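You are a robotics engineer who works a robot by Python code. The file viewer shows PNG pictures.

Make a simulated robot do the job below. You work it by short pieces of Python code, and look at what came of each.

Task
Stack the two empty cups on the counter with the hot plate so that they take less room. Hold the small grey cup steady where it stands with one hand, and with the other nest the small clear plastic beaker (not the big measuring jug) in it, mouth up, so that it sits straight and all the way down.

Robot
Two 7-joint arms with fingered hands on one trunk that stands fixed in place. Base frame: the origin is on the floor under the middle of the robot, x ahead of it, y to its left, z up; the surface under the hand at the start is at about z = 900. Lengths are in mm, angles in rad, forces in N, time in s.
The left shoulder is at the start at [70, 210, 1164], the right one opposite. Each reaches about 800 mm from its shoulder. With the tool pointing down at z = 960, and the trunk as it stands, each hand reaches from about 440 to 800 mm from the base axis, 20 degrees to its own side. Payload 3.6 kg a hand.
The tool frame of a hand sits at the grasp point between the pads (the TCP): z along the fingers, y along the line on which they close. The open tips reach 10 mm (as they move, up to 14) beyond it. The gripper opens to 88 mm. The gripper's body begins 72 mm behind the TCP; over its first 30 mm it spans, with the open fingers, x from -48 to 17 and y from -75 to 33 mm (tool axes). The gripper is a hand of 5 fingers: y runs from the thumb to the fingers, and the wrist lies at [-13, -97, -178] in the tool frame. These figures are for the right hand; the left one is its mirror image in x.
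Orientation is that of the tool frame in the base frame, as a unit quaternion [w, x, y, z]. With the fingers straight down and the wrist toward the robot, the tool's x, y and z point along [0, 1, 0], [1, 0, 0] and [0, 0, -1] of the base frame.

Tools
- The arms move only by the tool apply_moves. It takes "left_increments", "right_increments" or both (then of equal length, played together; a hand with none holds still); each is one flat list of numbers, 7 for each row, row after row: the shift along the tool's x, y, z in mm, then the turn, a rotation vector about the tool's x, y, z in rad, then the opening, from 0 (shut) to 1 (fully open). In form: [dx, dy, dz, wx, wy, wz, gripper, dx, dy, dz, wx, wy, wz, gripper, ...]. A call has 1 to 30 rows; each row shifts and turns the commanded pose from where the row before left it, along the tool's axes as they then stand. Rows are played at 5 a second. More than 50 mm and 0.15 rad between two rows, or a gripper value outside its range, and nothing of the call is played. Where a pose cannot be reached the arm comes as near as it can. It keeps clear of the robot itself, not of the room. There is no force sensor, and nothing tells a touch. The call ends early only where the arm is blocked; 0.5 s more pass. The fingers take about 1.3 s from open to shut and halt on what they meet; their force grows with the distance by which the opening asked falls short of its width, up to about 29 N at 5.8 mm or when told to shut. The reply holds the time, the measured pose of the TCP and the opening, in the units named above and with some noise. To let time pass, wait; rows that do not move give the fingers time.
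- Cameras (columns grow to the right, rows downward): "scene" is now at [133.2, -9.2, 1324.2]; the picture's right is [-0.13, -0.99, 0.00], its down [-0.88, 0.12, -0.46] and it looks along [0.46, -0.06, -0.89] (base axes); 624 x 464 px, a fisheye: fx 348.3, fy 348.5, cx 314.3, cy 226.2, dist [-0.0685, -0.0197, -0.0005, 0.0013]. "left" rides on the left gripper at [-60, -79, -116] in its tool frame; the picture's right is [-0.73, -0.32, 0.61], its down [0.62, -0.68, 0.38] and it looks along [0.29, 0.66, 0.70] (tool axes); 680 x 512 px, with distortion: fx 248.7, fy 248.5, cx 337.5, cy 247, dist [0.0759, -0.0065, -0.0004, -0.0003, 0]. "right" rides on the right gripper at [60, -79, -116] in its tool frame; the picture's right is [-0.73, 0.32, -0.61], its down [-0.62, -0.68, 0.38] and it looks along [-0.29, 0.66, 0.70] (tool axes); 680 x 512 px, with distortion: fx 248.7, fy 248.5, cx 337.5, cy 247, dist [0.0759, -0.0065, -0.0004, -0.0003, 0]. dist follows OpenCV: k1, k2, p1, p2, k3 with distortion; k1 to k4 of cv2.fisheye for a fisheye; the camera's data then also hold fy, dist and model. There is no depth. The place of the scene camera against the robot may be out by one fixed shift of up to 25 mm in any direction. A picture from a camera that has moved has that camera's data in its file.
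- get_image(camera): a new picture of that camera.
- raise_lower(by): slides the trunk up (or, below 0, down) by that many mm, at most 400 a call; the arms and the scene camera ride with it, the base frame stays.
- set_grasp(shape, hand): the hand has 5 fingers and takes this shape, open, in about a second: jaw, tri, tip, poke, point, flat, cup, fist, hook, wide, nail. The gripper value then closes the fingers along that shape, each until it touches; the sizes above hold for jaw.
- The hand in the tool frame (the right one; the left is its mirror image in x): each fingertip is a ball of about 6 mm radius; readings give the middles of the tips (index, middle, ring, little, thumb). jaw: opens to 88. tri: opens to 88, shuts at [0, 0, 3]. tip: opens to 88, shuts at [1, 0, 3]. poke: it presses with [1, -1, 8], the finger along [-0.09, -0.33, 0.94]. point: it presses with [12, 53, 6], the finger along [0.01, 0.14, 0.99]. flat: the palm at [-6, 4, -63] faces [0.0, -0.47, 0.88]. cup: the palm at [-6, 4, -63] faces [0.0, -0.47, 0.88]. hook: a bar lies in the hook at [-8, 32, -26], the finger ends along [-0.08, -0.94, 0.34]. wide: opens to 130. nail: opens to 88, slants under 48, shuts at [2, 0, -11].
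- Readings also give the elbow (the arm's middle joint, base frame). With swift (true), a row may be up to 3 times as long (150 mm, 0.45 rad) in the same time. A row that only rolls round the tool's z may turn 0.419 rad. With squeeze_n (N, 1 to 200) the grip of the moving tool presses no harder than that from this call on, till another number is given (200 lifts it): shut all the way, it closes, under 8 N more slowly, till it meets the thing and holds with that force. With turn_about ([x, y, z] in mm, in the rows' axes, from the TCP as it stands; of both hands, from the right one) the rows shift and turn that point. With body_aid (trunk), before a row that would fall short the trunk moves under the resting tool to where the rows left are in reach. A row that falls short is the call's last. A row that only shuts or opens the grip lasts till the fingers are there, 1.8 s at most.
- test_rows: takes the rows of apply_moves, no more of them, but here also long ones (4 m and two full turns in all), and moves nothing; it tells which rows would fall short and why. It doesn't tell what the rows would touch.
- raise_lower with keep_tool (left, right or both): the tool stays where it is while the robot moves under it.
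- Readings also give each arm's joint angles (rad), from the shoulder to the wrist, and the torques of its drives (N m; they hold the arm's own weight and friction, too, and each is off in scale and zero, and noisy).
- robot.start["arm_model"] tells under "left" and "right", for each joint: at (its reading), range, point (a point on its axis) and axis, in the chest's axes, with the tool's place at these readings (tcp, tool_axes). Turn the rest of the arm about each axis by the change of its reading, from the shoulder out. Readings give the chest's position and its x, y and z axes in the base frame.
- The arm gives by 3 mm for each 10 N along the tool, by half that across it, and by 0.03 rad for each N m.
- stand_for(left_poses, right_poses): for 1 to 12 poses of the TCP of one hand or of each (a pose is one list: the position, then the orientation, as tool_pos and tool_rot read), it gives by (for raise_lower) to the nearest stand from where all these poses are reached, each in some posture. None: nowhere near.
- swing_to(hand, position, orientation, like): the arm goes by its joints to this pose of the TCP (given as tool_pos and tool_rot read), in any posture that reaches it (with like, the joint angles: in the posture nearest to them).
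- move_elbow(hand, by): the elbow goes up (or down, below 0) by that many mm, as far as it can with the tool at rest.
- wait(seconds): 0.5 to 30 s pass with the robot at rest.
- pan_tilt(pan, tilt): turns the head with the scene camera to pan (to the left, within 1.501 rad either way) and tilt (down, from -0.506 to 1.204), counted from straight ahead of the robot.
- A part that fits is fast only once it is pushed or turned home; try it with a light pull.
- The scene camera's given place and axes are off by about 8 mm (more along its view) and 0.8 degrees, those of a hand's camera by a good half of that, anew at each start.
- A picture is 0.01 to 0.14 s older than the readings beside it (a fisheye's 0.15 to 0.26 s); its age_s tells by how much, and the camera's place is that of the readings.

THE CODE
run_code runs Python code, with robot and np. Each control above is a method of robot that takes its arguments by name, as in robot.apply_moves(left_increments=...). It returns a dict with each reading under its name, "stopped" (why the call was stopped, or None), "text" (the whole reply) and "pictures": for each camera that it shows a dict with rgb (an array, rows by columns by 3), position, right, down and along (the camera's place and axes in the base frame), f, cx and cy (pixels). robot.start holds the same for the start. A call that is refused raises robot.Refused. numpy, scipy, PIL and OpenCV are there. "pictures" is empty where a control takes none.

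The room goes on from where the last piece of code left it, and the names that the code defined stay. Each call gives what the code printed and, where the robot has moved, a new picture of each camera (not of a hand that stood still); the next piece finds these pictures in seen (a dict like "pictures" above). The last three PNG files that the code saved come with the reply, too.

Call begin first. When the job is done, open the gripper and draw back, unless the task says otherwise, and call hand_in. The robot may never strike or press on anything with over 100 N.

Request:
begin()

```text
The code runs in /workdir/runs/start0.
clock: 0.0
left_tool_pos: [459.3, 335.4, 1264.2]
left_tool_rot: [0.0, 0.707, 0.707, -0.001]
left_gripper_width: 87.4
left_shape: jaw
left_fingertips: [[-4.4, 49.3, 2.3], [8.4, 50.1, 2.7], [22.6, 49.7, -0.4], [36.1, 47.7, -16.1], [0.1, -49.8, 0.4]]
left_joint angles: [-0.056, 2.168, 0.548, 1.766, 1.977, -1.265, 0.49]
left_joint torques: [6.33, 8.77, 4.75, -3.36, -0.21, 0.37, -0.09]
left_elbow: [104.3, 455.0, 1347.0]
right_tool_pos: [573.8, -49.9, 1264.5]
right_tool_rot: [0.0, 0.707, 0.708, -0.002]
right_gripper_width: 87.6
right_shape: jaw
right_fingertips: [[5.1, 49.2, 2.3], [-8.7, 49.9, 3.1], [-22.8, 50.9, 0.0], [-36.0, 48.0, -15.2], [0.0, -50.3, 1.5]]
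right_joint angles: [2.313, 0.323, -1.792, 1.293, 1.71, -1.412, 0.949]
right_joint torques: [10.45, 0.13, 4.72, -3.9, -0.37, 0.47, 0.03]
right_elbow: [297.8, -280.5, 1361.8]
trunk travel left (down, up): [-700.0, 240.0]
chest position: [2.0, 0.4, 1163.7]
chest axes: [[1.0, 0.0, -0.0024], [0.0, 1.0, -0.001], [0.0024, 0.001, 1.0]]
head pan, tilt: [-0.131, 1.086]
at 0 s; pictures: scene, right, left
```

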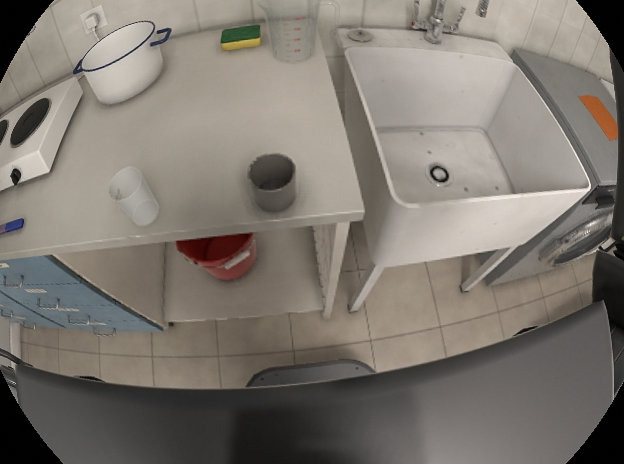

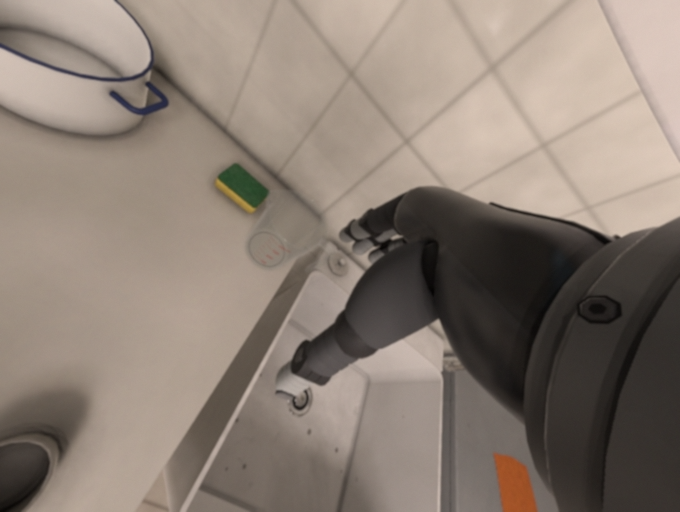

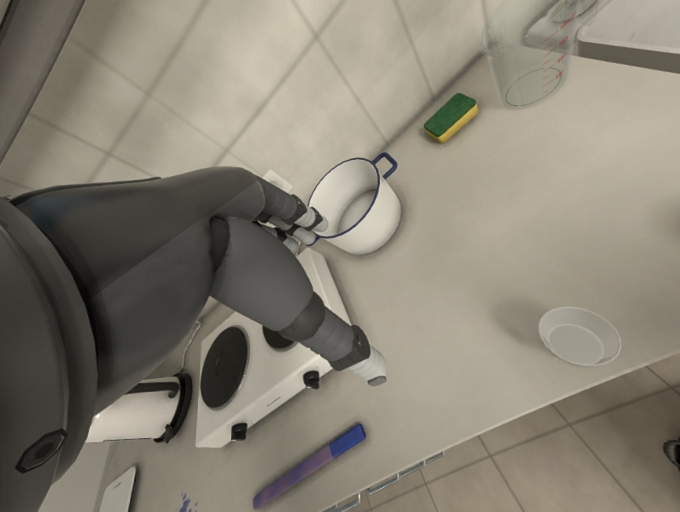

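```python
import cv2
from PIL import Image
s=robot.start
print(s.keys())
for k,v in s['pictures'].items():
    print(k,{a:(b if a!='rgb' else b.shape) for a,b in v.items()})
print(s['arm_model'])
def crop(p,x0,y0,x1,y1,sc,name):
    im=Image.fromarray(p['rgb'][y0:y1,x0:x1]).resize(((x1-x0)*sc,(y1-y0)*sc),Image.BICUBIC); im.save(name)
crop(s['pictures']['scene'],80,130,320,250,5,'a.png')
crop(s['pictures']['left'],500,270,660,400,6,'b.png')
```

```text
dict_keys(['stopped', 'text', 'clock', 'left_tool_pos', 'left_tool_rot', 'left_gripper_width', 'left_shape', 'left_fingertips', 'left_joint angles', 'left_joint torques', 'left_elbow', 'right_tool_pos', 'right_tool_rot', 'right_gripper_width', 'right_shape', 'right_fingertips', 'right_joint angles', 'right_joint torques', 'right_elbow', 'trunk travel left (down, up)', 'chest position', 'chest axes', 'head pan, tilt', 'pictures', 'arm_model'])
scene {'position': array([ 133.2,   -9.2, 1324.2]), 'right': array([-0.1308, -0.9914,  0.0013]), 'down': array([-0.878 ,  0.1152, -0.4646]), 'along': array([ 0.4605, -0.0619, -0.8855]), 'f': 348.3, 'cx': 314.3, 'cy': 226.2, 'fy': 348.5, 'dist': array([-0.0685, -0.0197, -0.0005,  0.0013]), 'model': 'fisheye', 'age_s': 0.24, 'rgb': (464, 624, 3)}
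right {'position': array([ 495.6,   11.5, 1382.2]), 'right': array([ 0.3229, -0.7258,  0.6073]), 'down': array([-0.6823, -0.6233, -0.3822]), 'along': array([ 0.656 , -0.2909, -0.6965]), 'f': 248.7, 'cx': 337.5, 'cy': 247.0, 'fy': 248.5, 'dist': array([ 0.0759, -0.0065, -0.0004, -0.0003,  0.    ]), 'model': 'radial', 'age_s': 0.107, 'rgb': (512, 680, 3)}
left {'position': array([ 381.7,  276.4, 1379.7]), 'right': array([-0.3227, -0.728 , -0.6049]), 'down': array([-0.6832,  0.6214, -0.3834]), 'along': array([ 0.6551,  0.2895, -0.6979]), 'f': 248.7, 'cx': 337.5, 'cy': 247.0, 'fy': 248.5, 'dist': array([ 0.0759, -0.0065, -0.0004, -0.0003,  0.    ]), 'model': 'radial', 'age_s': 0.093, 'rgb': (512, 680, 3)}
{'left': {'at': [-0.0555, 2.1677, 0.54803, 1.76558, 1.97728, -1.26467, 0.48956], 'range': [[-1.15192, 2.96706], [-0.40143, 2.56563], [-2.56563, 2.56563], [0.03491, 2.51327], [-2.86234, 2.86234], [-1.41372, 1.41372], [-3.00197, 3.00197]], 'point': [[67.2, 141.2, 0.5], [67.2, 209.1, 0.5], [69.9, 285.2, 52.3], [101.8, 454.1, 184.2], [187.1, 434.3, 227.4], [356.0, 345.7, 280.7], [389.2, 345.8, 236.9]], 'axis': [[0.0, -1.0, -0.001], [0.9986, 0.0001, -0.0531], [-0.0298, -0.8265, -0.5621], [0.4829, 0.4805, -0.7321], [-0.8529, 0.4476, -0.2687], [-0.3733, -0.8827, -0.2854], [-0.605, -0.0016, 0.7962]], 'slides': [False, False, False, False, False, False, False], 'tcp': [453.6, 333.4, 103.2], 'tool_axes': [[-0.0012, 1.0, 0.001], [1.0, 0.0012, 0.004], [0.004, 0.001, -1.0]]}, 'right': {'at': [2.31239, 0.32289, -1.79333, 1.29346, 1.71112, -1.41127, 0.94946], 'range': [[-1.15192, 2.96706], [-0.40143, 2.56563], [-2.56563, 2.56563], [0.03491, 2.51327], [-2.86234, 2.86234], [-1.41372, 1.41372], [-3.00197, 3.00197]], 'point': [[67.2, -143.6, 0.2], [67.2, -211.5, 0.1], [131.4, -240.7, 59.2], [292.2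, -282.1, 198.4], [360.4, -223.6, 236.7], [470.0, -64.7, 280.6], [503.3, -64.6, 236.8]], 'axis': [[0.0, -1.0, -0.001], [0.6772, 0.0008, -0.7358], [0.6978, -0.318, 0.6419], [-0.609, 0.2085, 0.7653], [0.5538, 0.8025, 0.222], [0.6475, -0.5827, 0.4911], [0.6048, 0.0009, -0.7964]], 'slides': [False, False, False, False, False, False, False], 'tcp': [567.6, -51.9, 103.2], 'tool_axes': [[0.0, 1.0, 0.0011], [1.0, 0.0, 0.0038], [0.0038, 0.0011, -1.0]]}}
at 0 s; pictures: a.png, b.png
```

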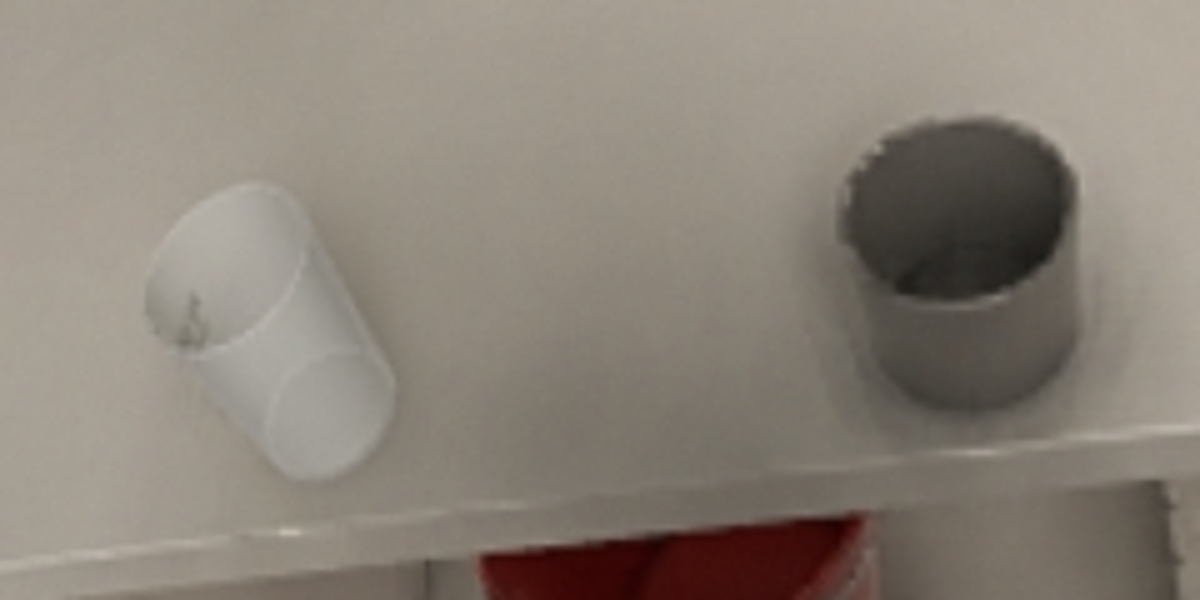

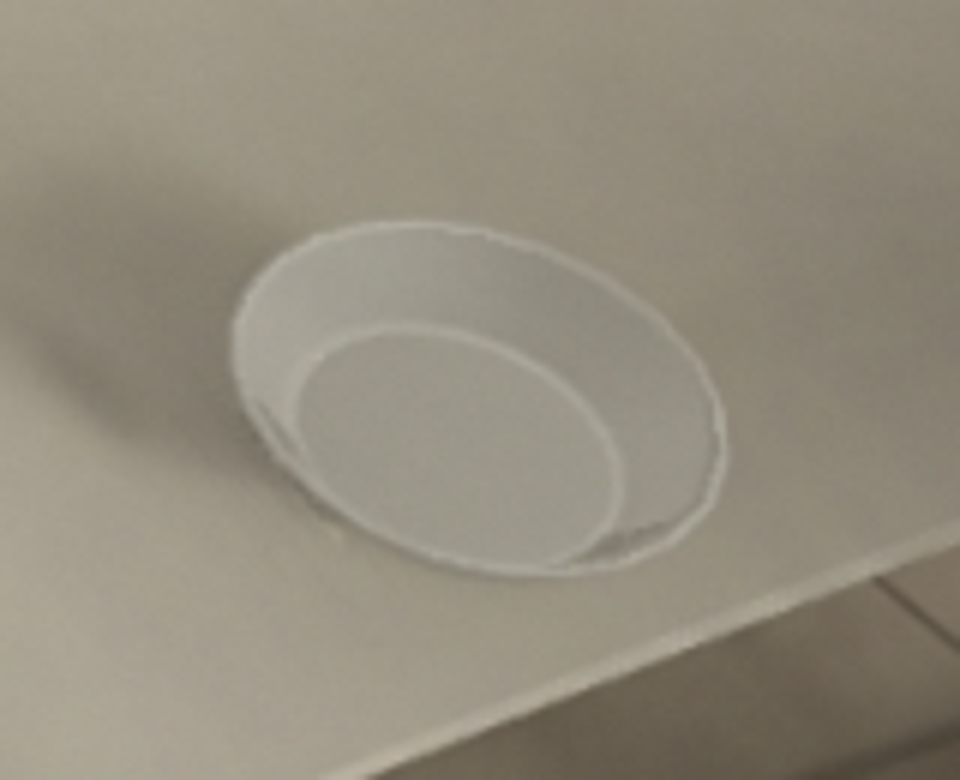

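```python
from scipy.spatial.transform import Rotation as Rot
from scipy.optimize import least_squares
def K(p): return np.array([[p['f'],0,p['cx']],[0,p.get('fy',p['f']),p['cy']],[0,0,1.]])
def Rc(p): return np.array([p['right'],p['down'],p['along']]).T
def ray(p,uv):
    uv=np.array(uv,float).reshape(-1,1,2)
    if p['model']=='fisheye': n=cv2.fisheye.undistortPoints(uv,K(p),np.array(p['dist'],float))
    else: n=cv2.undistortPointsIter(uv,K(p),np.array(p['dist'],float),None,None,(3,100,1e-9))
    n=n.reshape(-1,2); d=np.c_[n,np.ones(len(n))]@Rc(p).T
    return d/np.linalg.norm(d,axis=1)[:,None]
def proj(p,X):
    X=np.array(X,float).reshape(-1,3); c=(X-p['position'])@Rc(p)
    if p['model']=='fisheye': uv,_=cv2.fisheye.projectPoints(c.reshape(-1,1,3),np.zeros(3),np.zeros(3),K(p),np.array(p['dist'],float))
    else: uv,_=cv2.projectPoints(c,np.zeros(3),np.zeros(3),K(p),np.array(p['dist'],float))
    return uv.reshape(-1,2)
def onz(p,uv,z):
    d=ray(p,uv); t=(z-p['position'][2])/d[:,2]; return p['position']+d*t[:,None]
def circ(P):
    A=np.c_[2*P[:,0],2*P[:,1],np.ones(len(P))]; b=(P[:,:2]**2).sum(1); c=np.linalg.lstsq(A,b,rcond=None)[0]
    r=np.sqrt(c[2]+c[0]**2+c[1]**2); return c[:2].round(1),round(r,1),(np.linalg.norm(P[:,:2]-c[:2],axis=1)-r).std().round(2)
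def uc(pts,x0,y0,sc): return (np.array(pts,float)+0.5)/sc-0.5+[x0,y0]
S=s['pictures']['scene'];L=s['pictures']['left'];R_=s['pictures']['right']
b_rim_S=uc([(147,300),(160,255),(200,208),(255,184),(295,200),(311,235),(290,295),(245,340),(200,356),(165,340)],80,130,5)
b_bot_S=uc([(268,430),(285,380),(340,352),(380,362),(394,395),(378,440),(320,479),(285,470)],80,130,5)
b_rim_L=uc([(233,350),(260,280),(330,235),(410,222),(520,245),(620,295),(700,375),(724,450),(690,525),(620,565),(540,574),(430,555),(330,505),(260,425)],500,270,6)
b_bot_L=uc([(296,410),(320,358),(400,328),(500,350),(580,405),(620,480),(605,530),(560,565),(320,485)],500,270,6)
g_rim_S=uc([(842,215),(865,165),(915,127),(975,117),(1040,137),(1074,190),(1060,250),(1000,298),(940,307),(880,285)],80,130,5)
g_bot_S=uc([(876,350),(905,388),(965,409),(1025,393),(1065,355),(1078,320)],80,130,5)
for z in (890,900,910):
    print(z,'bot',circ(onz(S,b_bot_S,z)),circ(onz(L,b_bot_L,z)),'g',circ(onz(S,g_bot_S,z)))
for z in (960,970,980,990,1000,1010):
    print(z,'rim',circ(onz(S,b_rim_S,z)),circ(onz(L,b_rim_L,z)),'g',circ(onz(S,g_rim_S,z)))
print(onz(S,[(0,251),(100,238),(200,226),(320,214),(362,210)],900))
print(onz(L,[(680,352),(560,398),(440,448),(330,505)],900))
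```

```text
890 bot (array([419.3, 225.2]), np.float64(23.9), np.float64(0.49)) (array([422.9, 229. ]), np.float64(24.7), np.float64(0.31)) g (array([421.8,  12.3]), np.float64(30.9), np.float64(0.25))
900 bot (array([412.7, 219.8]), np.float64(23.4), np.float64(0.48)) (array([422., 230.]), np.float64(24.2), np.float64(0.31)) g (array([415.2,  11.8]), np.float64(30.2), np.float64(0.25))
910 bot (array([406.1, 214.4]), np.float64(22.8), np.float64(0.47)) (array([421.2, 231. ]), np.float64(23.7), np.float64(0.3)) g (array([408.5,  11.3]), np.float64(29.5), np.float64(0.24))
960 rim (array([429.9, 232.2]), np.float64(29.9), np.float64(0.52)) (array([424. , 227.4]), np.float64(31.5), np.float64(0.28)) g (array([410.7,  10.6]), np.float64(31.0), np.float64(0.32))
970 rim (array([421.8, 225.5]), np.float64(29.0), np.float64(0.51)) (array([422.9, 228.5]), np.float64(30.7), np.float64(0.28)) g (array([403.1,  10. ]), np.float64(30.2), np.float64(0.31))
980 rim (array([413.6, 218.9]), np.float64(28.2), np.float64(0.49)) (array([421.9, 229.7]), np.float64(30.0), np.float64(0.27)) g (array([395.5,   9.5]), np.float64(29.3), np.float64(0.31))
990 rim (array([405.5, 212.3]), np.float64(27.4), np.float64(0.48)) (array([420.9, 230.9]), np.float64(29.2), np.float64(0.26)) g (array([387.8,   8.9]), np.float64(28.5), np.float64(0.3))
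1000 rim (array([397.3, 205.7]), np.float64(26.6), np.float64(0.46)) (array([419.9, 232. ]), np.float64(28.5), np.float64(0.26)) g (array([380.2,   8.4]), np.float64(27.6), np.float64(0.29))
1010 rim (array([389.2, 199. ]), np.float64(25.8), np.float64(0.45)) (array([418.9, 233.2]), np.float64(27.7), np.float64(0.25)) g (array([372.6,   7.9]), np.float64(26.8), np.float64(0.28))
[[ 382.35437854  645.82471806  900.        ]
 [ 377.462879    306.36124696  900.        ]
 [ 375.52299227  124.14713851  900.        ]
 [ 371.90293749  -49.30135487  900.        ]
 [ 370.75848122 -109.52425919  900.        ]]
[[379.6843759  162.80012047 900.        ]
 [380.64251359 287.76630508 900.        ]
 [382.93998123 464.42979543 900.        ]
 [380.88538414 692.85598801 900.        ]]
at 0 s; pictures: none, as the robot has not moved
```

```python
def q2R(q): return Rot.from_quat([q[1],q[2],q[3],q[0]])
def R2q(R):
    q=R.as_quat(); return [float(q[3]),float(q[0]),float(q[1]),float(q[2])]
DOWN=Rot.from_matrix(np.array([[0,1,0],[1,0,0],[0,0,-1.]]).T)
def ori(yaw=0,roll=0,pitch=0):
    # roll>0: tool z leans toward +y(base, before yaw); pitch>0: tool z leans toward +x
    return Rot.from_euler('z',yaw,degrees=True)*Rot.from_euler('x',roll,degrees=True)*Rot.from_euler('y',-pitch,degrees=True)*DOWN
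state={'r':s}
def pose(h,r=None):
    r=r or state['r']; return np.array(r[h+'_tool_pos'],float),q2R(r[h+'_tool_rot'])
cmd={h:pose(h) for h in('left','right')}
grip={'left':1.0,'right':1.0}
def mkrows(h,P,R,g=None,step=30,astep=0.12,n=None,start=None):
    p0,R0=start or cmd[h]; P=np.array(P,float)
    rv=(R0.inv()*R).as_rotvec()
    n=n or int(max(1,np.ceil(np.linalg.norm(P-p0)/step),np.ceil(np.linalg.norm(rv)/astep)))
    rows=[];Rk=R0
    g=grip[h] if g is None else g
    for i in range(n):
        rows+=list(Rk.inv().apply((P-p0)/n))+list(rv/n)+[g]
        Rk=Rk*Rot.from_rotvec(rv/n)
    return [float(x) for x in rows]
def show(r,hs=('left','right')):
    state['r']=r
    print('t',r['clock'],'stopped',r['stopped'])
    for h in hs:
        p,R=pose(h,r); print(h,p,'err',(p-cmd[h][0]).round(1),np.degrees((R*cmd[h][1].inv()).as_rotvec()).round(1),'w',r[h+'_gripper_width'],'q',r[h+'_joint angles'],'elb',r[h+'_elbow'])
def go(h,P,R=None,g=None,step=30,astep=0.12,n=None,**kw):
    R=R if R is not None else cmd[h][1]
    rows=mkrows(h,P,R,g,step,astep,n)
    for i in range(0,len(rows),210):
        r=robot.apply_moves(**{h+'_increments':rows[i:i+210]},**kw)
        if r['stopped']: break
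    cmd[h]=(np.array(P,float),R)
    if g is not None: grip[h]=g
    show(r,(h,))
    if r['stopped']: print(r['text']); cmd[h]=pose(h)
    return r
print(ori(0,70).as_matrix().round(2))
for yaw in (0,-20,-40):
  for a in (60,70):
    r=robot.stand_for(right_poses=[[420,20,943]+R2q(ori(yaw,a))]); print(yaw,a,r['text'])
for yaw in (0,-30,-45,-60):
    r=robot.stand_for(left_poses=[[420,20,970]+R2q(ori(yaw)),[420,20,1060]+R2q(ori(yaw)),[422,229,970]+R2q(ori(yaw)),[422,229,1060]+R2q(ori(yaw))]); print(yaw,r['text'])
```

```text
[[ 0.    1.    0.  ]
 [ 0.34  0.    0.94]
 [ 0.94  0.   -0.34]]
0 60 by: 0.0
0 70 by: 0.0
-20 60 by: 0.0
-20 70 by: 0.0
-40 60 by: 0.0
-40 70 by: 0.0
0 by: 0.0
-30 by: 0.0
-45 by: 0.0
-60 by: 0.0
at 0 s; pictures: scene
```

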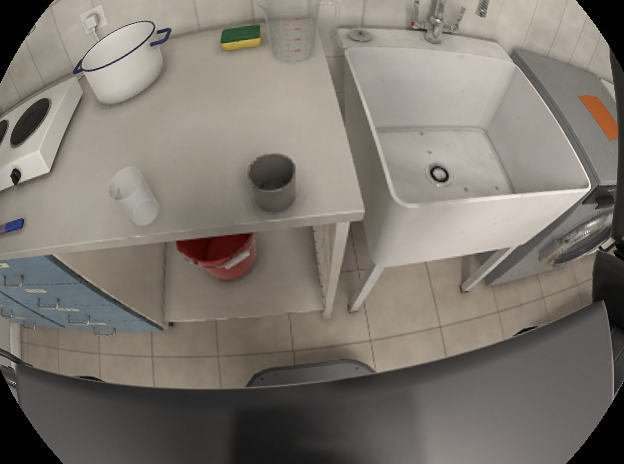

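```python
def test(h,wps):
    rows=[];st=cmd[h]
    for P,R in wps:
        rows+=mkrows(h,P,R,n=3,start=st); st=(np.array(P,float),R)
    r=robot.test_rows(**{h+'_increments':rows}); print(r['text']); return r
for yaw in (-35,-50):
    test('left',[([422,229,1100],ori(yaw)),([422,229,968],ori(yaw)),([422,229,1050],ori(yaw)),([420,20,1050],ori(yaw)),([420,20,968],ori(yaw))])
test('right',[([450,-60,1120],ori(0,20)),([420,-100,1020],ori(0,70)),([420,-70,970],ori(0,70)),([420,20,943],ori(0,70))])
```

```text
every row is in reach
left fingertips at the last pose, as now bent (base frame): [[457.0, -12.0, 966.0], [466.0, -2.0, 966.0], [474.0, 10.0, 969.0], [480.0, 22.0, 985.0], [379.0, 48.0, 967.0]]
every row is in reach
left fingertips at the last pose, as now bent (base frame): [[447.0, -21.0, 966.0], [459.0, -13.0, 965.0], [469.0, -4.0, 968.0], [478.0, 6.0, 984.0], [387.0, 58.0, 967.0]]
every row is in reach
right fingertips at the last pose, as now bent (base frame): [[469.0, 24.0, 948.0], [470.0, 20.0, 934.0], [470.0, 13.0, 922.0], [468.0, -7.0, 915.0], [370.0, 22.0, 943.0]]
at 0 s; pictures: scene
```

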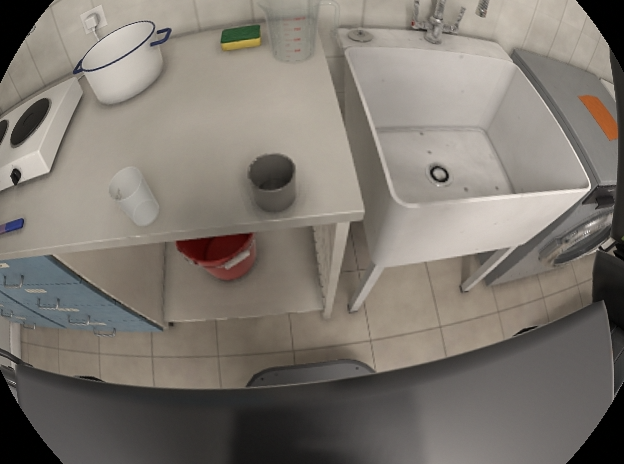

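```python
views={}
def snap(name,cams=('scene','left','right')):
    for c in cams:
        r=robot.get_image(camera=c); views[name,c]=r['pictures'][c]
    views[name,'r']=r
    return r
views['0','scene']=S;views['0','left']=L;views['0','right']=R_
r=robot.set_grasp(shape='tri',hand='left'); print(r['left_fingertips'])
go('left',[422,229,1100],ori(-35))
go('right',[450,-60,1120],ori(0,20))
r=snap('1')
```

```text
[[-6.9, 49.2, 1.7], [6.6, 49.9, 2.3], [20.5, -6.4, -42.2], [30.2, -6.7, -48.1], [0.1, -49.8, 0.4]]
t 3.6 stopped None
left [ 422.   228.5 1101.1] err [ 0.  -0.5  1.1] [0.1 0.1 0.3] w 86.0 q [-0.222, 2.004, 0.468, 2.246, 1.878, -0.845, 0.26] elb [125.9, 482.6, 1297.8]
t 6.3 stopped None
right [ 449.4  -61.  1121.3] err [-0.6 -1.   1.3] [ 0.2 -0.   0.2] w 87.6 q [2.334, 0.778, -1.969, 2.241, 1.435, -0.99, 1.679] elb [251.0, -404.6, 1319.1]
at 6 s; pictures: scene, right, left
```

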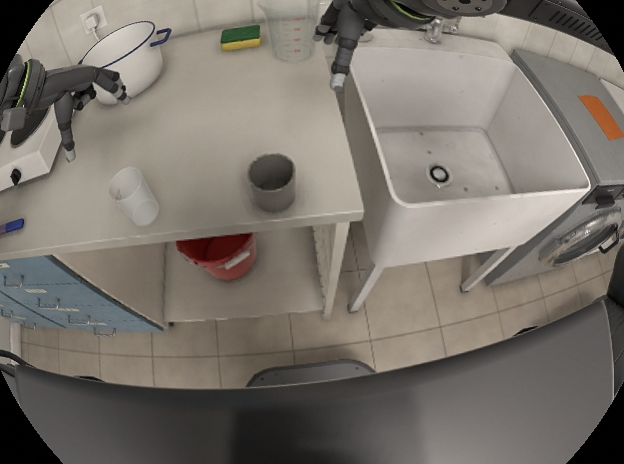

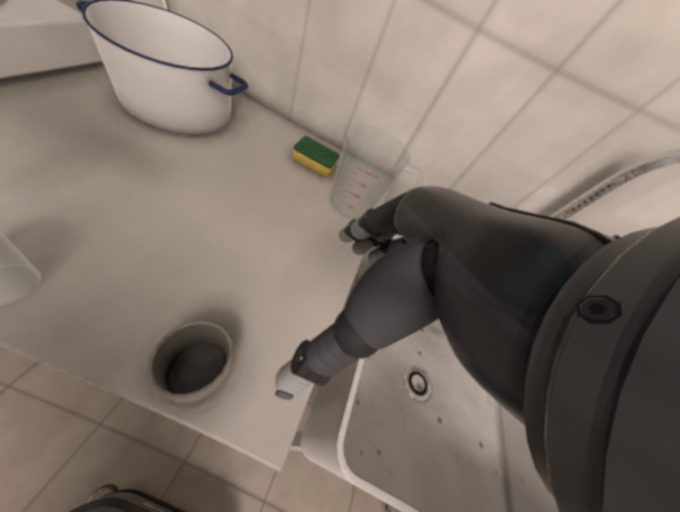

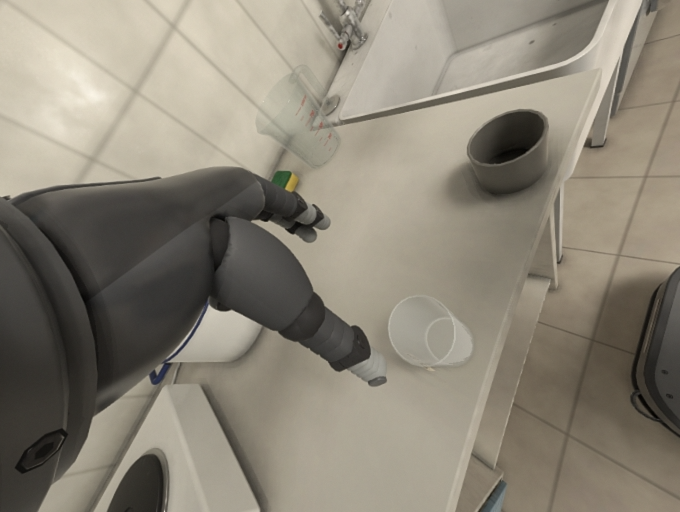

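```python
go('right',[420,-60,1060],ori(0,40)); snap('2',('right',))
go('right',[420,-110,1010],ori(0,70)); snap('3',('right',))
go('left',[422,229,1030],ori(-35)); snap('4',('left',))
go('left',[425,130,1040],ori(-35)); snap('5',('left',))
go('left',[420,40,1060],ori(-35)); snap('6')
for n,c in (('2','right'),('4','left'),('5','left')): Image.fromarray(views[n,c]['rgb']).save(f'v{n}.png')
```

```text
t 7.5 stopped None
right [ 418.1  -61.8 1061. ] err [-1.9 -1.8  1. ] [ 0.1 -0.2 -0.2] w 87.8 q [2.087, 1.033, -2.026, 2.475, 0.923, -0.745, 2.044] elb [232.9, -460.7, 1242.5]
t 9.8 stopped None
right [ 419.1 -110.9 1011.3] err [-0.9 -0.9  1.3] [ 0.1 -0.1 -0.1] w 87.8 q [1.218, 1.391, -1.623, 2.368, 0.019, -0.129, 2.599] elb [149.2, -507.9, 1137.5]
t 11.5 stopped None
left [ 421.5  228.3 1031.6] err [-0.5 -0.7  1.6] [ 0.2 -0.   0.3] w 86.0 q [-0.339, 1.984, 0.349, 2.318, 1.62, -0.682, 0.374] elb [135.8, 489.6, 1281.3]
t 12.8 stopped None
left [ 423.7  129.1 1040.2] err [-1.3 -0.9  0.2] [0.3 0.  0.3] w 86.0 q [-0.532, 2.365, 0.592, 2.346, 1.449, -0.548, 0.902] elb [205.9, 413.5, 1351.9]
t 14.4 stopped None
left [ 419.4   40.4 1060.6] err [-0.6  0.4  0.6] [ 0.2 -0.   0.3] w 86.0 q [-0.778, 2.522, 1.011, 2.276, 1.417, -0.78, 1.138] elb [263.0, 367.5, 1342.3]
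at 14 s; pictures: scene, right, left, v2.png, v4.png, v5.png
```

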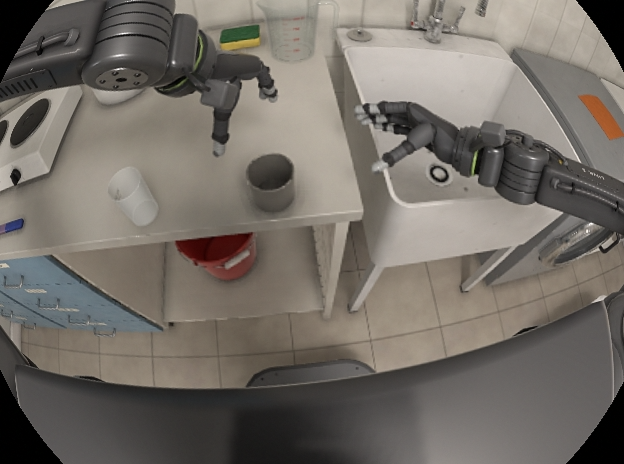

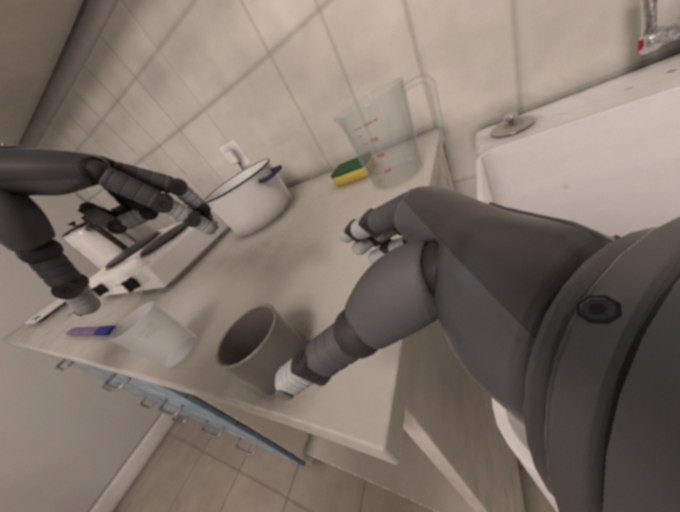

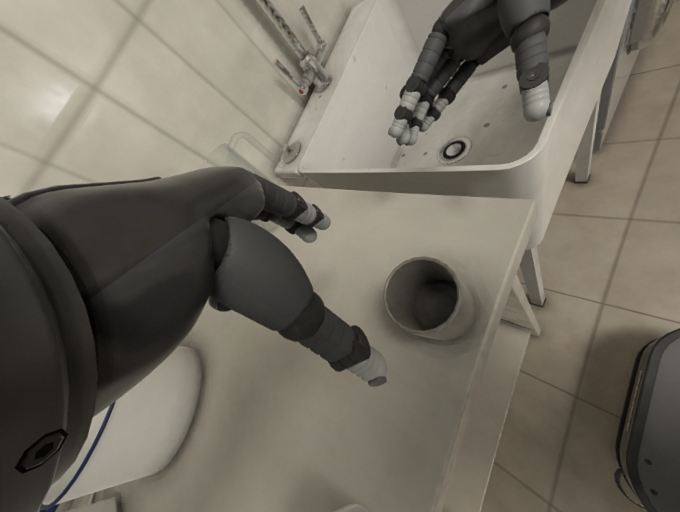

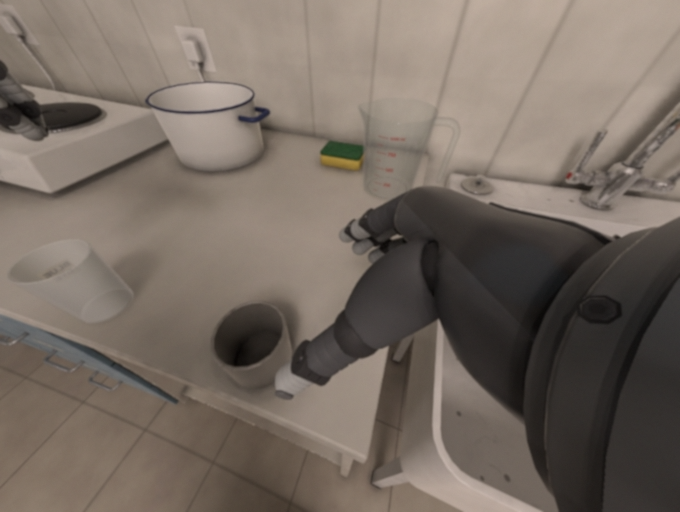

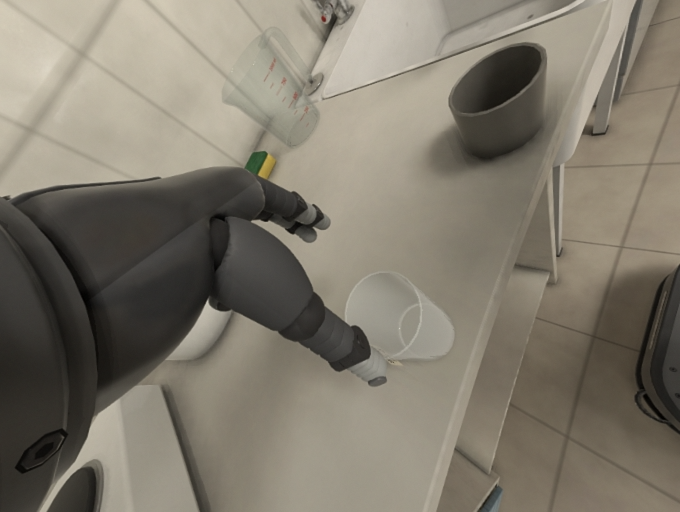

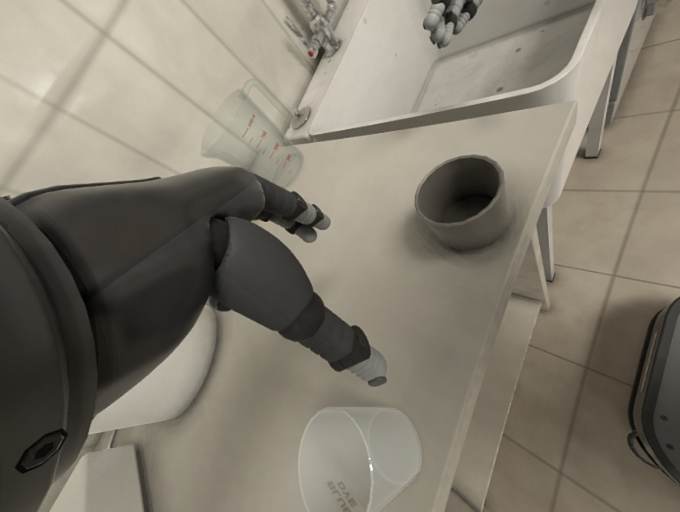

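```python
def sheet(items,name,sc=5,w=120,cols=2,gain=True):
    ims=[]
    for (key,x0,y0) in items:
        a=views[key]['rgb']
        a=np.pad(a,((0,w),(0,w),(0,0)))[y0:y0+w,x0:x0+w].astype(float)
        if gain:
            lo,hi=np.percentile(a,0.5),np.percentile(a,99.8); a=np.clip((a-lo)/(hi-lo)*255,0,255)
        ims.append(np.array(Image.fromarray(a.astype(np.uint8)).resize((w*sc,w*sc),Image.BICUBIC)))
    while len(ims)%cols: ims.append(ims[0]*0)
    Image.fromarray(np.vstack([np.hstack(ims[i:i+cols]) for i in range(0,len(ims),cols)])).save(name)
sheet([(('1','left'),450,90),(('4','left'),440,40),(('5','left'),405,140),(('6','left'),370,240)],'a.png')
sheet([(('1','right'),135,305),(('2','right'),195,285),(('6','right'),205,290),(('2','right'),10,220)],'b.png')
sheet([(('1','left'),370,275),(('4','left'),340,255),(('5','left'),300,392),(('6','right'),95,275)],'c.png')
```

```text
at 14 s; pictures: a.png, b.png, c.png
```

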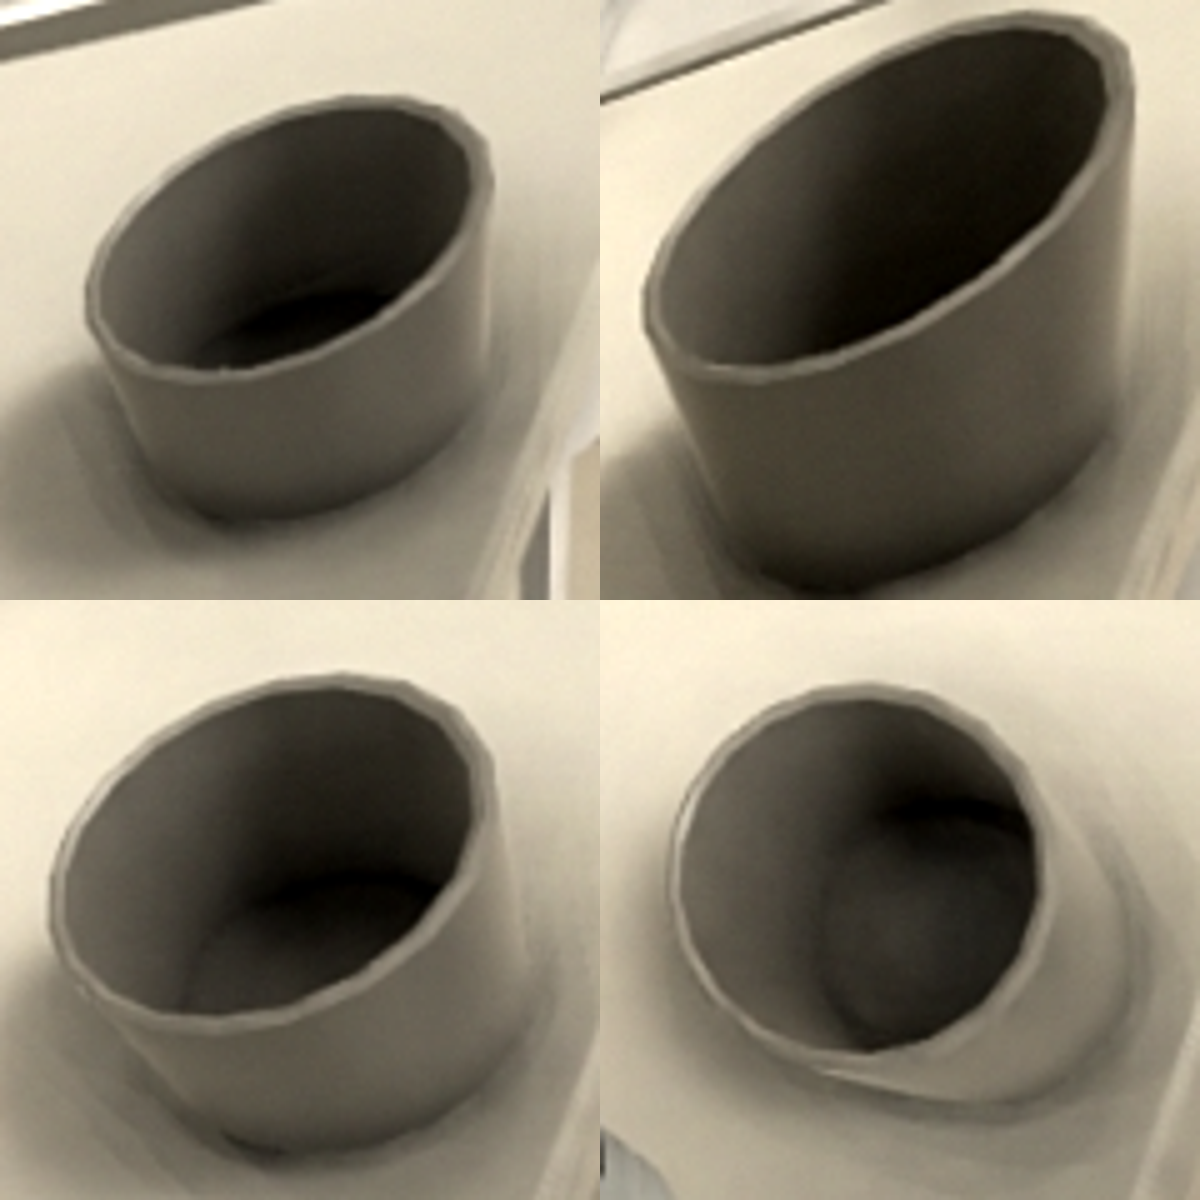

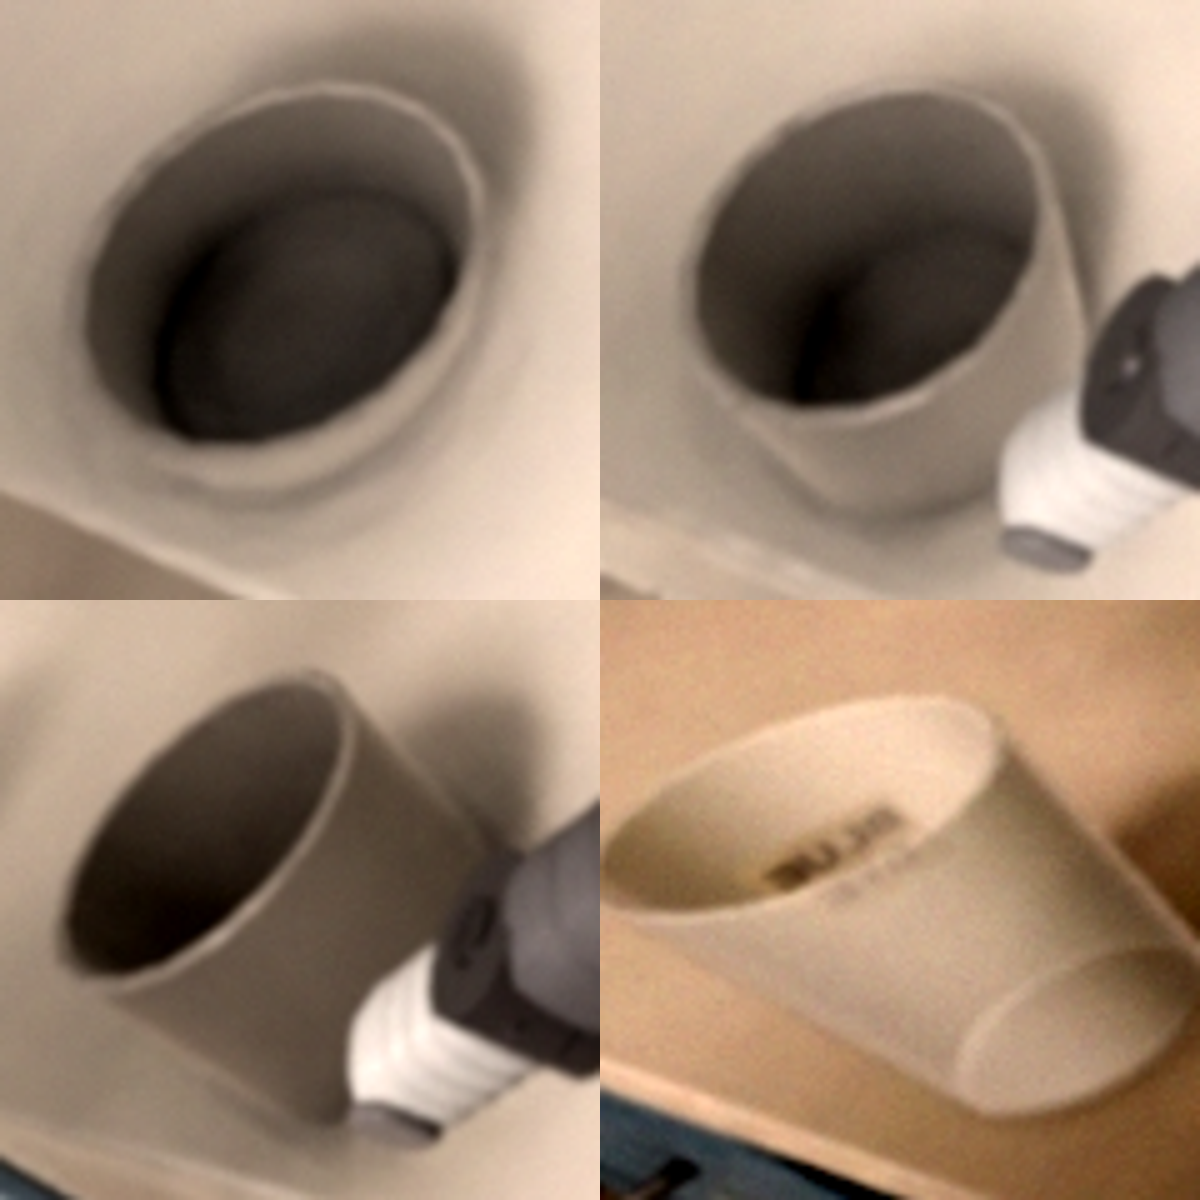

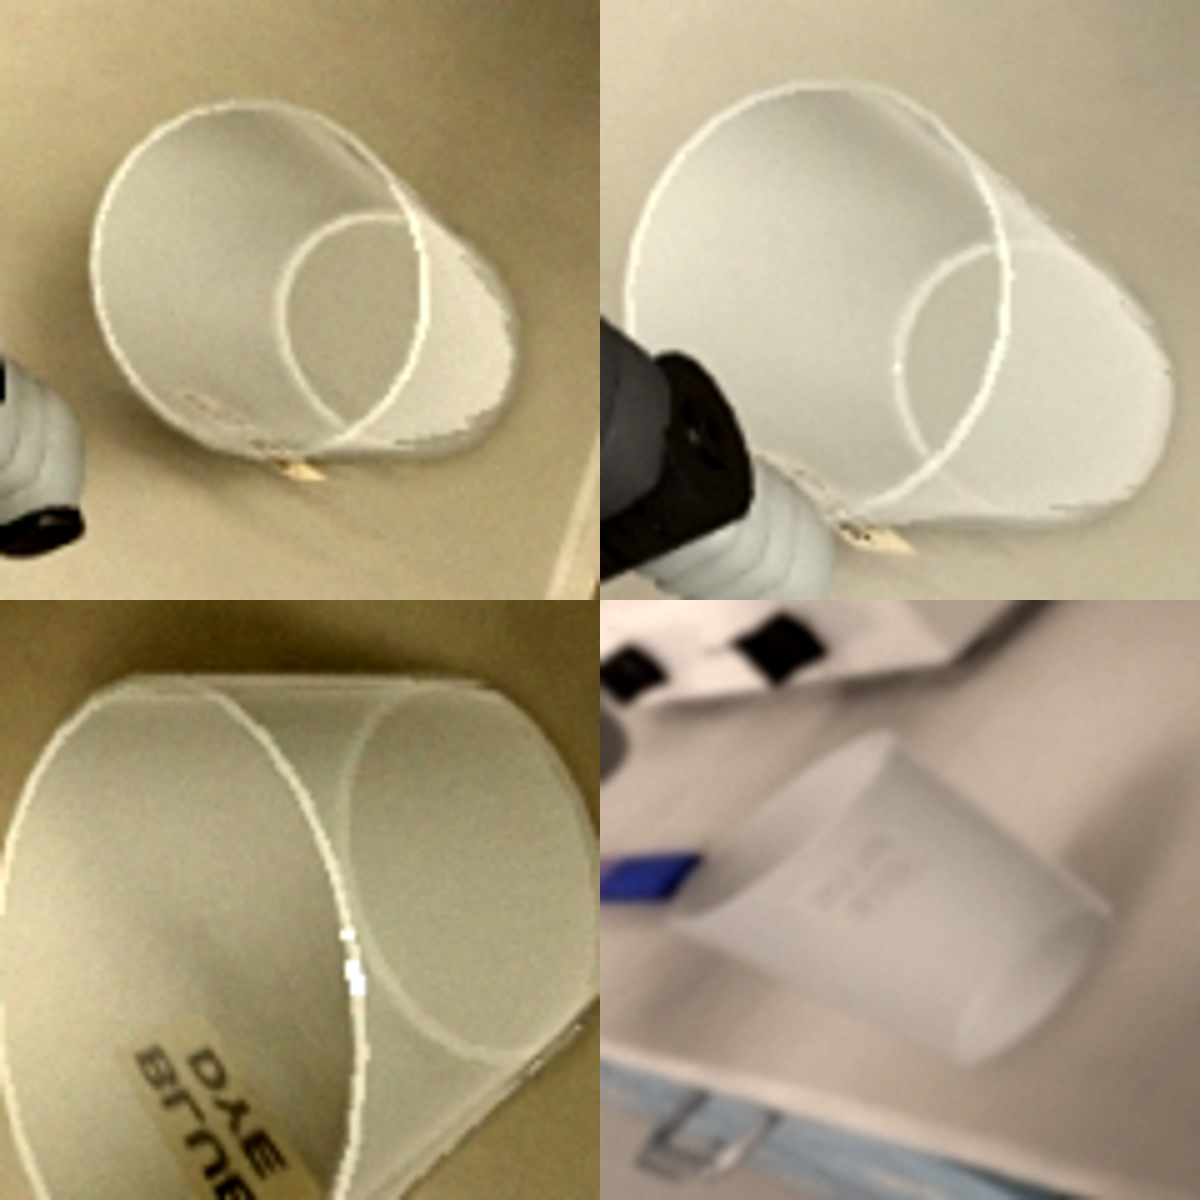

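```python
obs=[]
def add(name,key,x0,y0,pts,tile=(0,0),sc=5):
    obs.append((name,key,uc(np.array(pts,float)-np.array(tile)*600,x0,y0,sc)))
# grey inner rim
add('gi',('1','left'),450,90,[(100,300),(112,255),(160,195),(230,143),(310,115),(380,108),(440,122),(469,160),(468,205),(435,262),(375,318),(300,352),(225,369),(160,366),(115,342)])
add('gi',('4','left'),440,40,[(661,315),(675,255),(730,178),(820,95),(920,45),(1020,26),(1075,35),(1104,70),(1103,120),(1060,195),(980,275),(880,335),(780,364),(705,364),(672,345)],(1,0))
add('gi',('5','left'),405,140,[(65,900),(82,835),(140,765),(225,712),(320,688),(400,697),(452,735),(472,800),(460,868),(410,935),(330,985),(240,1014),(160,1014),(100,985),(72,945)],(0,1))
add('gi',('6','left'),370,240,[(681,870),(700,790),(760,725),(850,698),(930,710),(995,758),(1032,830),(1033,910),(1005,980),(940,1035),(865,1052),(785,1035),(720,985),(688,925)],(1,1))
add('go',('1','left'),450,90,[(86,300),(100,245),(150,183),(225,128),(305,101),(385,95),(450,108),(488,150),(492,190),(225,383),(150,378),(100,345)])
add('go',('5','left'),405,140,[(50,900),(68,830),(130,755),(220,698),(330,673),(410,683),(468,722),(494,785),(240,1030),(150,1030),(85,995)],(0,1))
add('go',('6','left'),370,240,[(669,870),(690,783),(755,712),(850,683),(935,696),(1005,748),(1050,900),(708,990)],(1,1))
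add('gi',('1','right'),135,305,[(87,320),(105,240),(165,165),(245,112),(330,96),(405,112),(455,160),(470,225),(450,305),(390,378),(310,425),(220,443),(145,428),(100,385)])
add('gi',('2','right'),195,285,[(697,290),(715,215),(770,145),(850,102),(930,93),(995,118),(1033,175),(1033,250),(995,325),(930,380),(850,406),(780,404),(722,368)],(1,0))
add('gi',('6','right'),205,290,[(68,925),(88,855),(150,770),(225,708),(295,682),(335,700),(340,750),(310,825),(250,900),(180,955),(115,975),(80,962)],(0,1))
add('gb',('1','left'),450,90,[(180,505),(235,525),(310,519),(390,487),(450,440),(483,390)])
add('gb',('5','left'),405,140,[(225,1130),(280,1155),(360,1150),(440,1118),(500,1065),(525,1010)],(0,1))
add('gb',('6','left'),370,240,[(1000,1104),(1060,1080),(1108,1030),(1130,965),(1122,900)],(1,1))
add('gb',('1','right'),135,305,[(180,478),(250,490),(330,472),(400,425),(455,355)])
add('gb',('2','right'),195,285,[(820,495),(880,518),(950,512)],(1,0))
add('gf',('6','left'),370,240,[(815,940),(830,875),(880,820),(950,800),(1010,810),(830,1005),(860,1040)],(1,1))
# beaker
add('br',('1','left'),370,275,[(94,265),(110,190),(165,128),(245,103),(320,120),(385,178),(420,250),(424,315),(398,385),(345,437),(200,440),(135,385),(103,325)])
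add('br',('4','left'),340,255,[(630,290),(650,205),(705,128),(790,87),(870,88),(940,128),(988,200),(1006,285),(992,370),(945,455),(875,505)],(1,0))
add('br',('5','left'),300,392,[(5,880),(40,770),(95,705),(160,688),(230,712),(295,790),(340,900),(361,1030),(352,1150),(10,1100),(35,1180)],(0,1))
add('br',('2','right'),10,220,[(603,870),(640,820),(740,755),(850,710),(940,698),(990,718),(995,765),(940,830),(850,875),(750,908),(660,920),(612,905)],(1,1))
add('bb',('1','left'),370,275,[(281,310),(298,255),(345,220),(395,216),(295,375),(335,418)])
add('bb',('4','left'),340,255,[(897,365),(915,300),(960,256),(1020,243),(915,435),(960,485)],(1,0))
add('bb',('5','left'),300,392,[(345,800),(360,735),(395,698),(375,960),(425,1025),(490,1056)],(0,1))
add('bb',('2','right'),10,220,[(960,1075),(985,1020),(1050,972),(1130,950)],(1,1))
add('bo',('1','left'),370,275,[(520,345),(505,410),(460,450),(508,285)])
add('bo',('4','left'),340,255,[(1176,400),(1160,470),(1115,515),(1163,340)],(1,0))
add('bo',('2','right'),10,220,[(1000,1115),(1080,1102),(1160,1055)],(1,1))
obs.append(('br',('0','left'),b_rim_L)); obs.append(('bb',('0','left'),b_bot_L[:6]))
def adj(p,d):
    q=dict(p); R=Rc(p); q['position']=p['position']+R@d[:3]; R2=R@Rot.from_rotvec(np.radians(d[3:6])).as_matrix()
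    q['right'],q['down'],q['along']=R2.T; return q
names=['gx','gy','bx','by','z0','gz','gri','gro','grb','bz','brr','bbr','bbz','bro','gfz','gfr']
x0=np.array([420,20,422,229,900,958,29,31,30,975,30,24,902,25,903,27]+[0]*12,float)
def circs(x):
    v=dict(zip(names,x))
    return {'gi':(v['gx'],v['gy'],v['gz'],v['gri']),'go':(v['gx'],v['gy'],v['gz'],v['gro']),'gb':(v['gx'],v['gy'],v['z0'],v['grb']),'gf':(v['gx'],v['gy'],v['gfz'],v['gfr']),
      'br':(v['bx'],v['by'],v['bz'],v['brr']),'bb':(v['bx'],v['by'],v['bbz'],v['bbr']),'bo':(v['bx'],v['by'],v['z0'],v['bro'])}
def res(x,per=False):
    C=circs(x); out=[]
    for n,key,uv in obs:
        d=x[16:22] if key[1]=='left' else x[22:28]
        p=adj(views[key],d); cx,cy,z,r=C[n]; P=onz(p,uv,z)
        e=(np.hypot(P[:,0]-cx,P[:,1]-cy)-r)/(0.7 if n in('gi','br') else 1.2)
        out.append(e)
        if per: print(n,key,e.mean().round(2),e.std().round(2))
    out.append(x[16:]/np.array(([2.5]*3+[0.3]*3)*2))
    return np.concatenate(out)
sol=least_squares(res,x0); X=sol.x
sd=np.sqrt(np.diag(np.linalg.inv(sol.jac.T@sol.jac)))
for n,a,b in zip(names,X,sd): print(n,round(a,1),'+-',round(b,1))
print(X[16:].round(2)); res(X,True);
```

```text
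gx 412.5 +- 0.7
gy 20.1 +- 0.7
bx 410.8 +- 0.7
by 234.4 +- 0.6
z0 904.6 +- 1.1
gz 961.5 +- 0.6
gri 30.6 +- 0.1
gro 33.5 +- 0.2
grb 32.1 +- 0.4
bz 987.1 +- 0.7
brr 28.8 +- 0.1
bbr 23.5 +- 0.4
bbz 905.4 +- 1.1
bro 25.0 +- 0.5
gfz 905.8 +- 4.0
gfr 28.7 +- 1.3
[ 4.29  6.94 -0.12 -0.41  0.16  0.45  3.17  3.45 -2.1   0.11 -0.28 -0.25]
gi ('1', 'left') -0.18 0.79
gi ('4', 'left') 0.0 1.4
gi ('5', 'left') -0.17 1.66
gi ('6', 'left') 0.42 1.31
go ('1', 'left') 0.14 0.38
go ('5', 'left') -0.39 0.75
go ('6', 'left') 0.32 0.96
gi ('1', 'right') -0.14 0.82
gi ('2', 'right') 0.17 1.13
gi ('6', 'right') -0.1 0.88
gb ('1', 'left') 0.52 0.64
gb ('5', 'left') 0.51 0.52
gb ('6', 'left') -0.86 0.28
gb ('1', 'right') -0.43 0.59
gb ('2', 'right') 0.1 0.31
gf ('6', 'left') -0.0 0.23
br ('1', 'left') 0.28 0.39
br ('4', 'left') 0.3 1.26
br ('5', 'left') -0.35 1.21
br ('2', 'right') -0.63 1.29
bb ('1', 'left') 0.04 0.28
bb ('4', 'left') 0.57 0.48
bb ('5', 'left') -0.44 0.47
bb ('2', 'right') -0.02 1.38
bo ('1', 'left') 0.22 0.33
bo ('4', 'left') 0.14 0.26
bo ('2', 'right') -0.49 0.77
br ('0', 'left') 0.31 0.39
bb ('0', 'left') -0.16 0.2
at 14 s; pictures: none, as the robot has not moved
```

```python
def tips(r,h):
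    p,R=pose(h,r); return p+R.apply(np.array(r[h+'_fingertips']))
def overlay(p,pts_list,x0,y0,w,h,sc):
    a=p['rgb'][y0:y0+h,x0:x0+w]; a=np.array(Image.fromarray(a).resize((w*sc,h*sc),Image.BICUBIC))
    a=(255*(a/255.)**0.7).astype(np.uint8)
    for pp,pts,col,rad in pts_list:
        for X_ in pts:
            uv=proj(pp,X_)[0]; d=np.linalg.norm(X_-pp['position']); 
            c=((uv-[x0,y0]+0.5)*sc).astype(int)
            cv2.circle(a,(int(c[0]),int(c[1])),max(1,int(rad*pp['f']/d*sc)),col,1)
    return a
r=views['6','r']
pl=views['6','left'];pr=views['6','right'];ps=views['6','scene']
pla=adj(pl,X[16:22]);pra=adj(pr,X[22:28])
T=np.vstack([tips(r,'left'),tips(r,'right')])
Image.fromarray(overlay(pl,[(pl,T,(255,0,0),6),(pla,T,(0,255,0),6)],280,60,290,340,4)).save('a.png')
Image.fromarray(overlay(pr,[(pr,T,(255,0,0),6),(pra,T,(0,255,0),6)],50,170,370,240,4)).save('b.png')
Image.fromarray(overlay(ps,[(ps,T,(255,0,0),6)],190,60,240,130,5)).save('c.png')
for k in ('1','6'):
  for h in('left','right'):
    p,R=pose(h,views[k,'r']); c=views[k,h]; print(k,h,R.inv().apply(c['position']-p).round(1),(R.inv().as_matrix()@Rc(c)).T.round(3).tolist())
```

```text
Traceback (most recent call last):
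  File "code9", line 16, in <module>
    T=np.vstack([tips(r,'left'),tips(r,'right')])
                 ~~~~^^^^^^^^^^
  File "code9", line 3, in tips
    p,R=pose(h,r); return p+R.apply(np.array(r[h+'_fingertips']))
        ~~~~^^^^^
  File "code3", line 11, in pose
    r=r or state['r']; return np.array(r[h+'_tool_pos'],float),q2R(r[h+'_tool_rot'])
                                       ~^^^^^^^^^^^^^^^
KeyError: 'left_tool_pos'
at 14 s; pictures: none, as the robot has not moved
```

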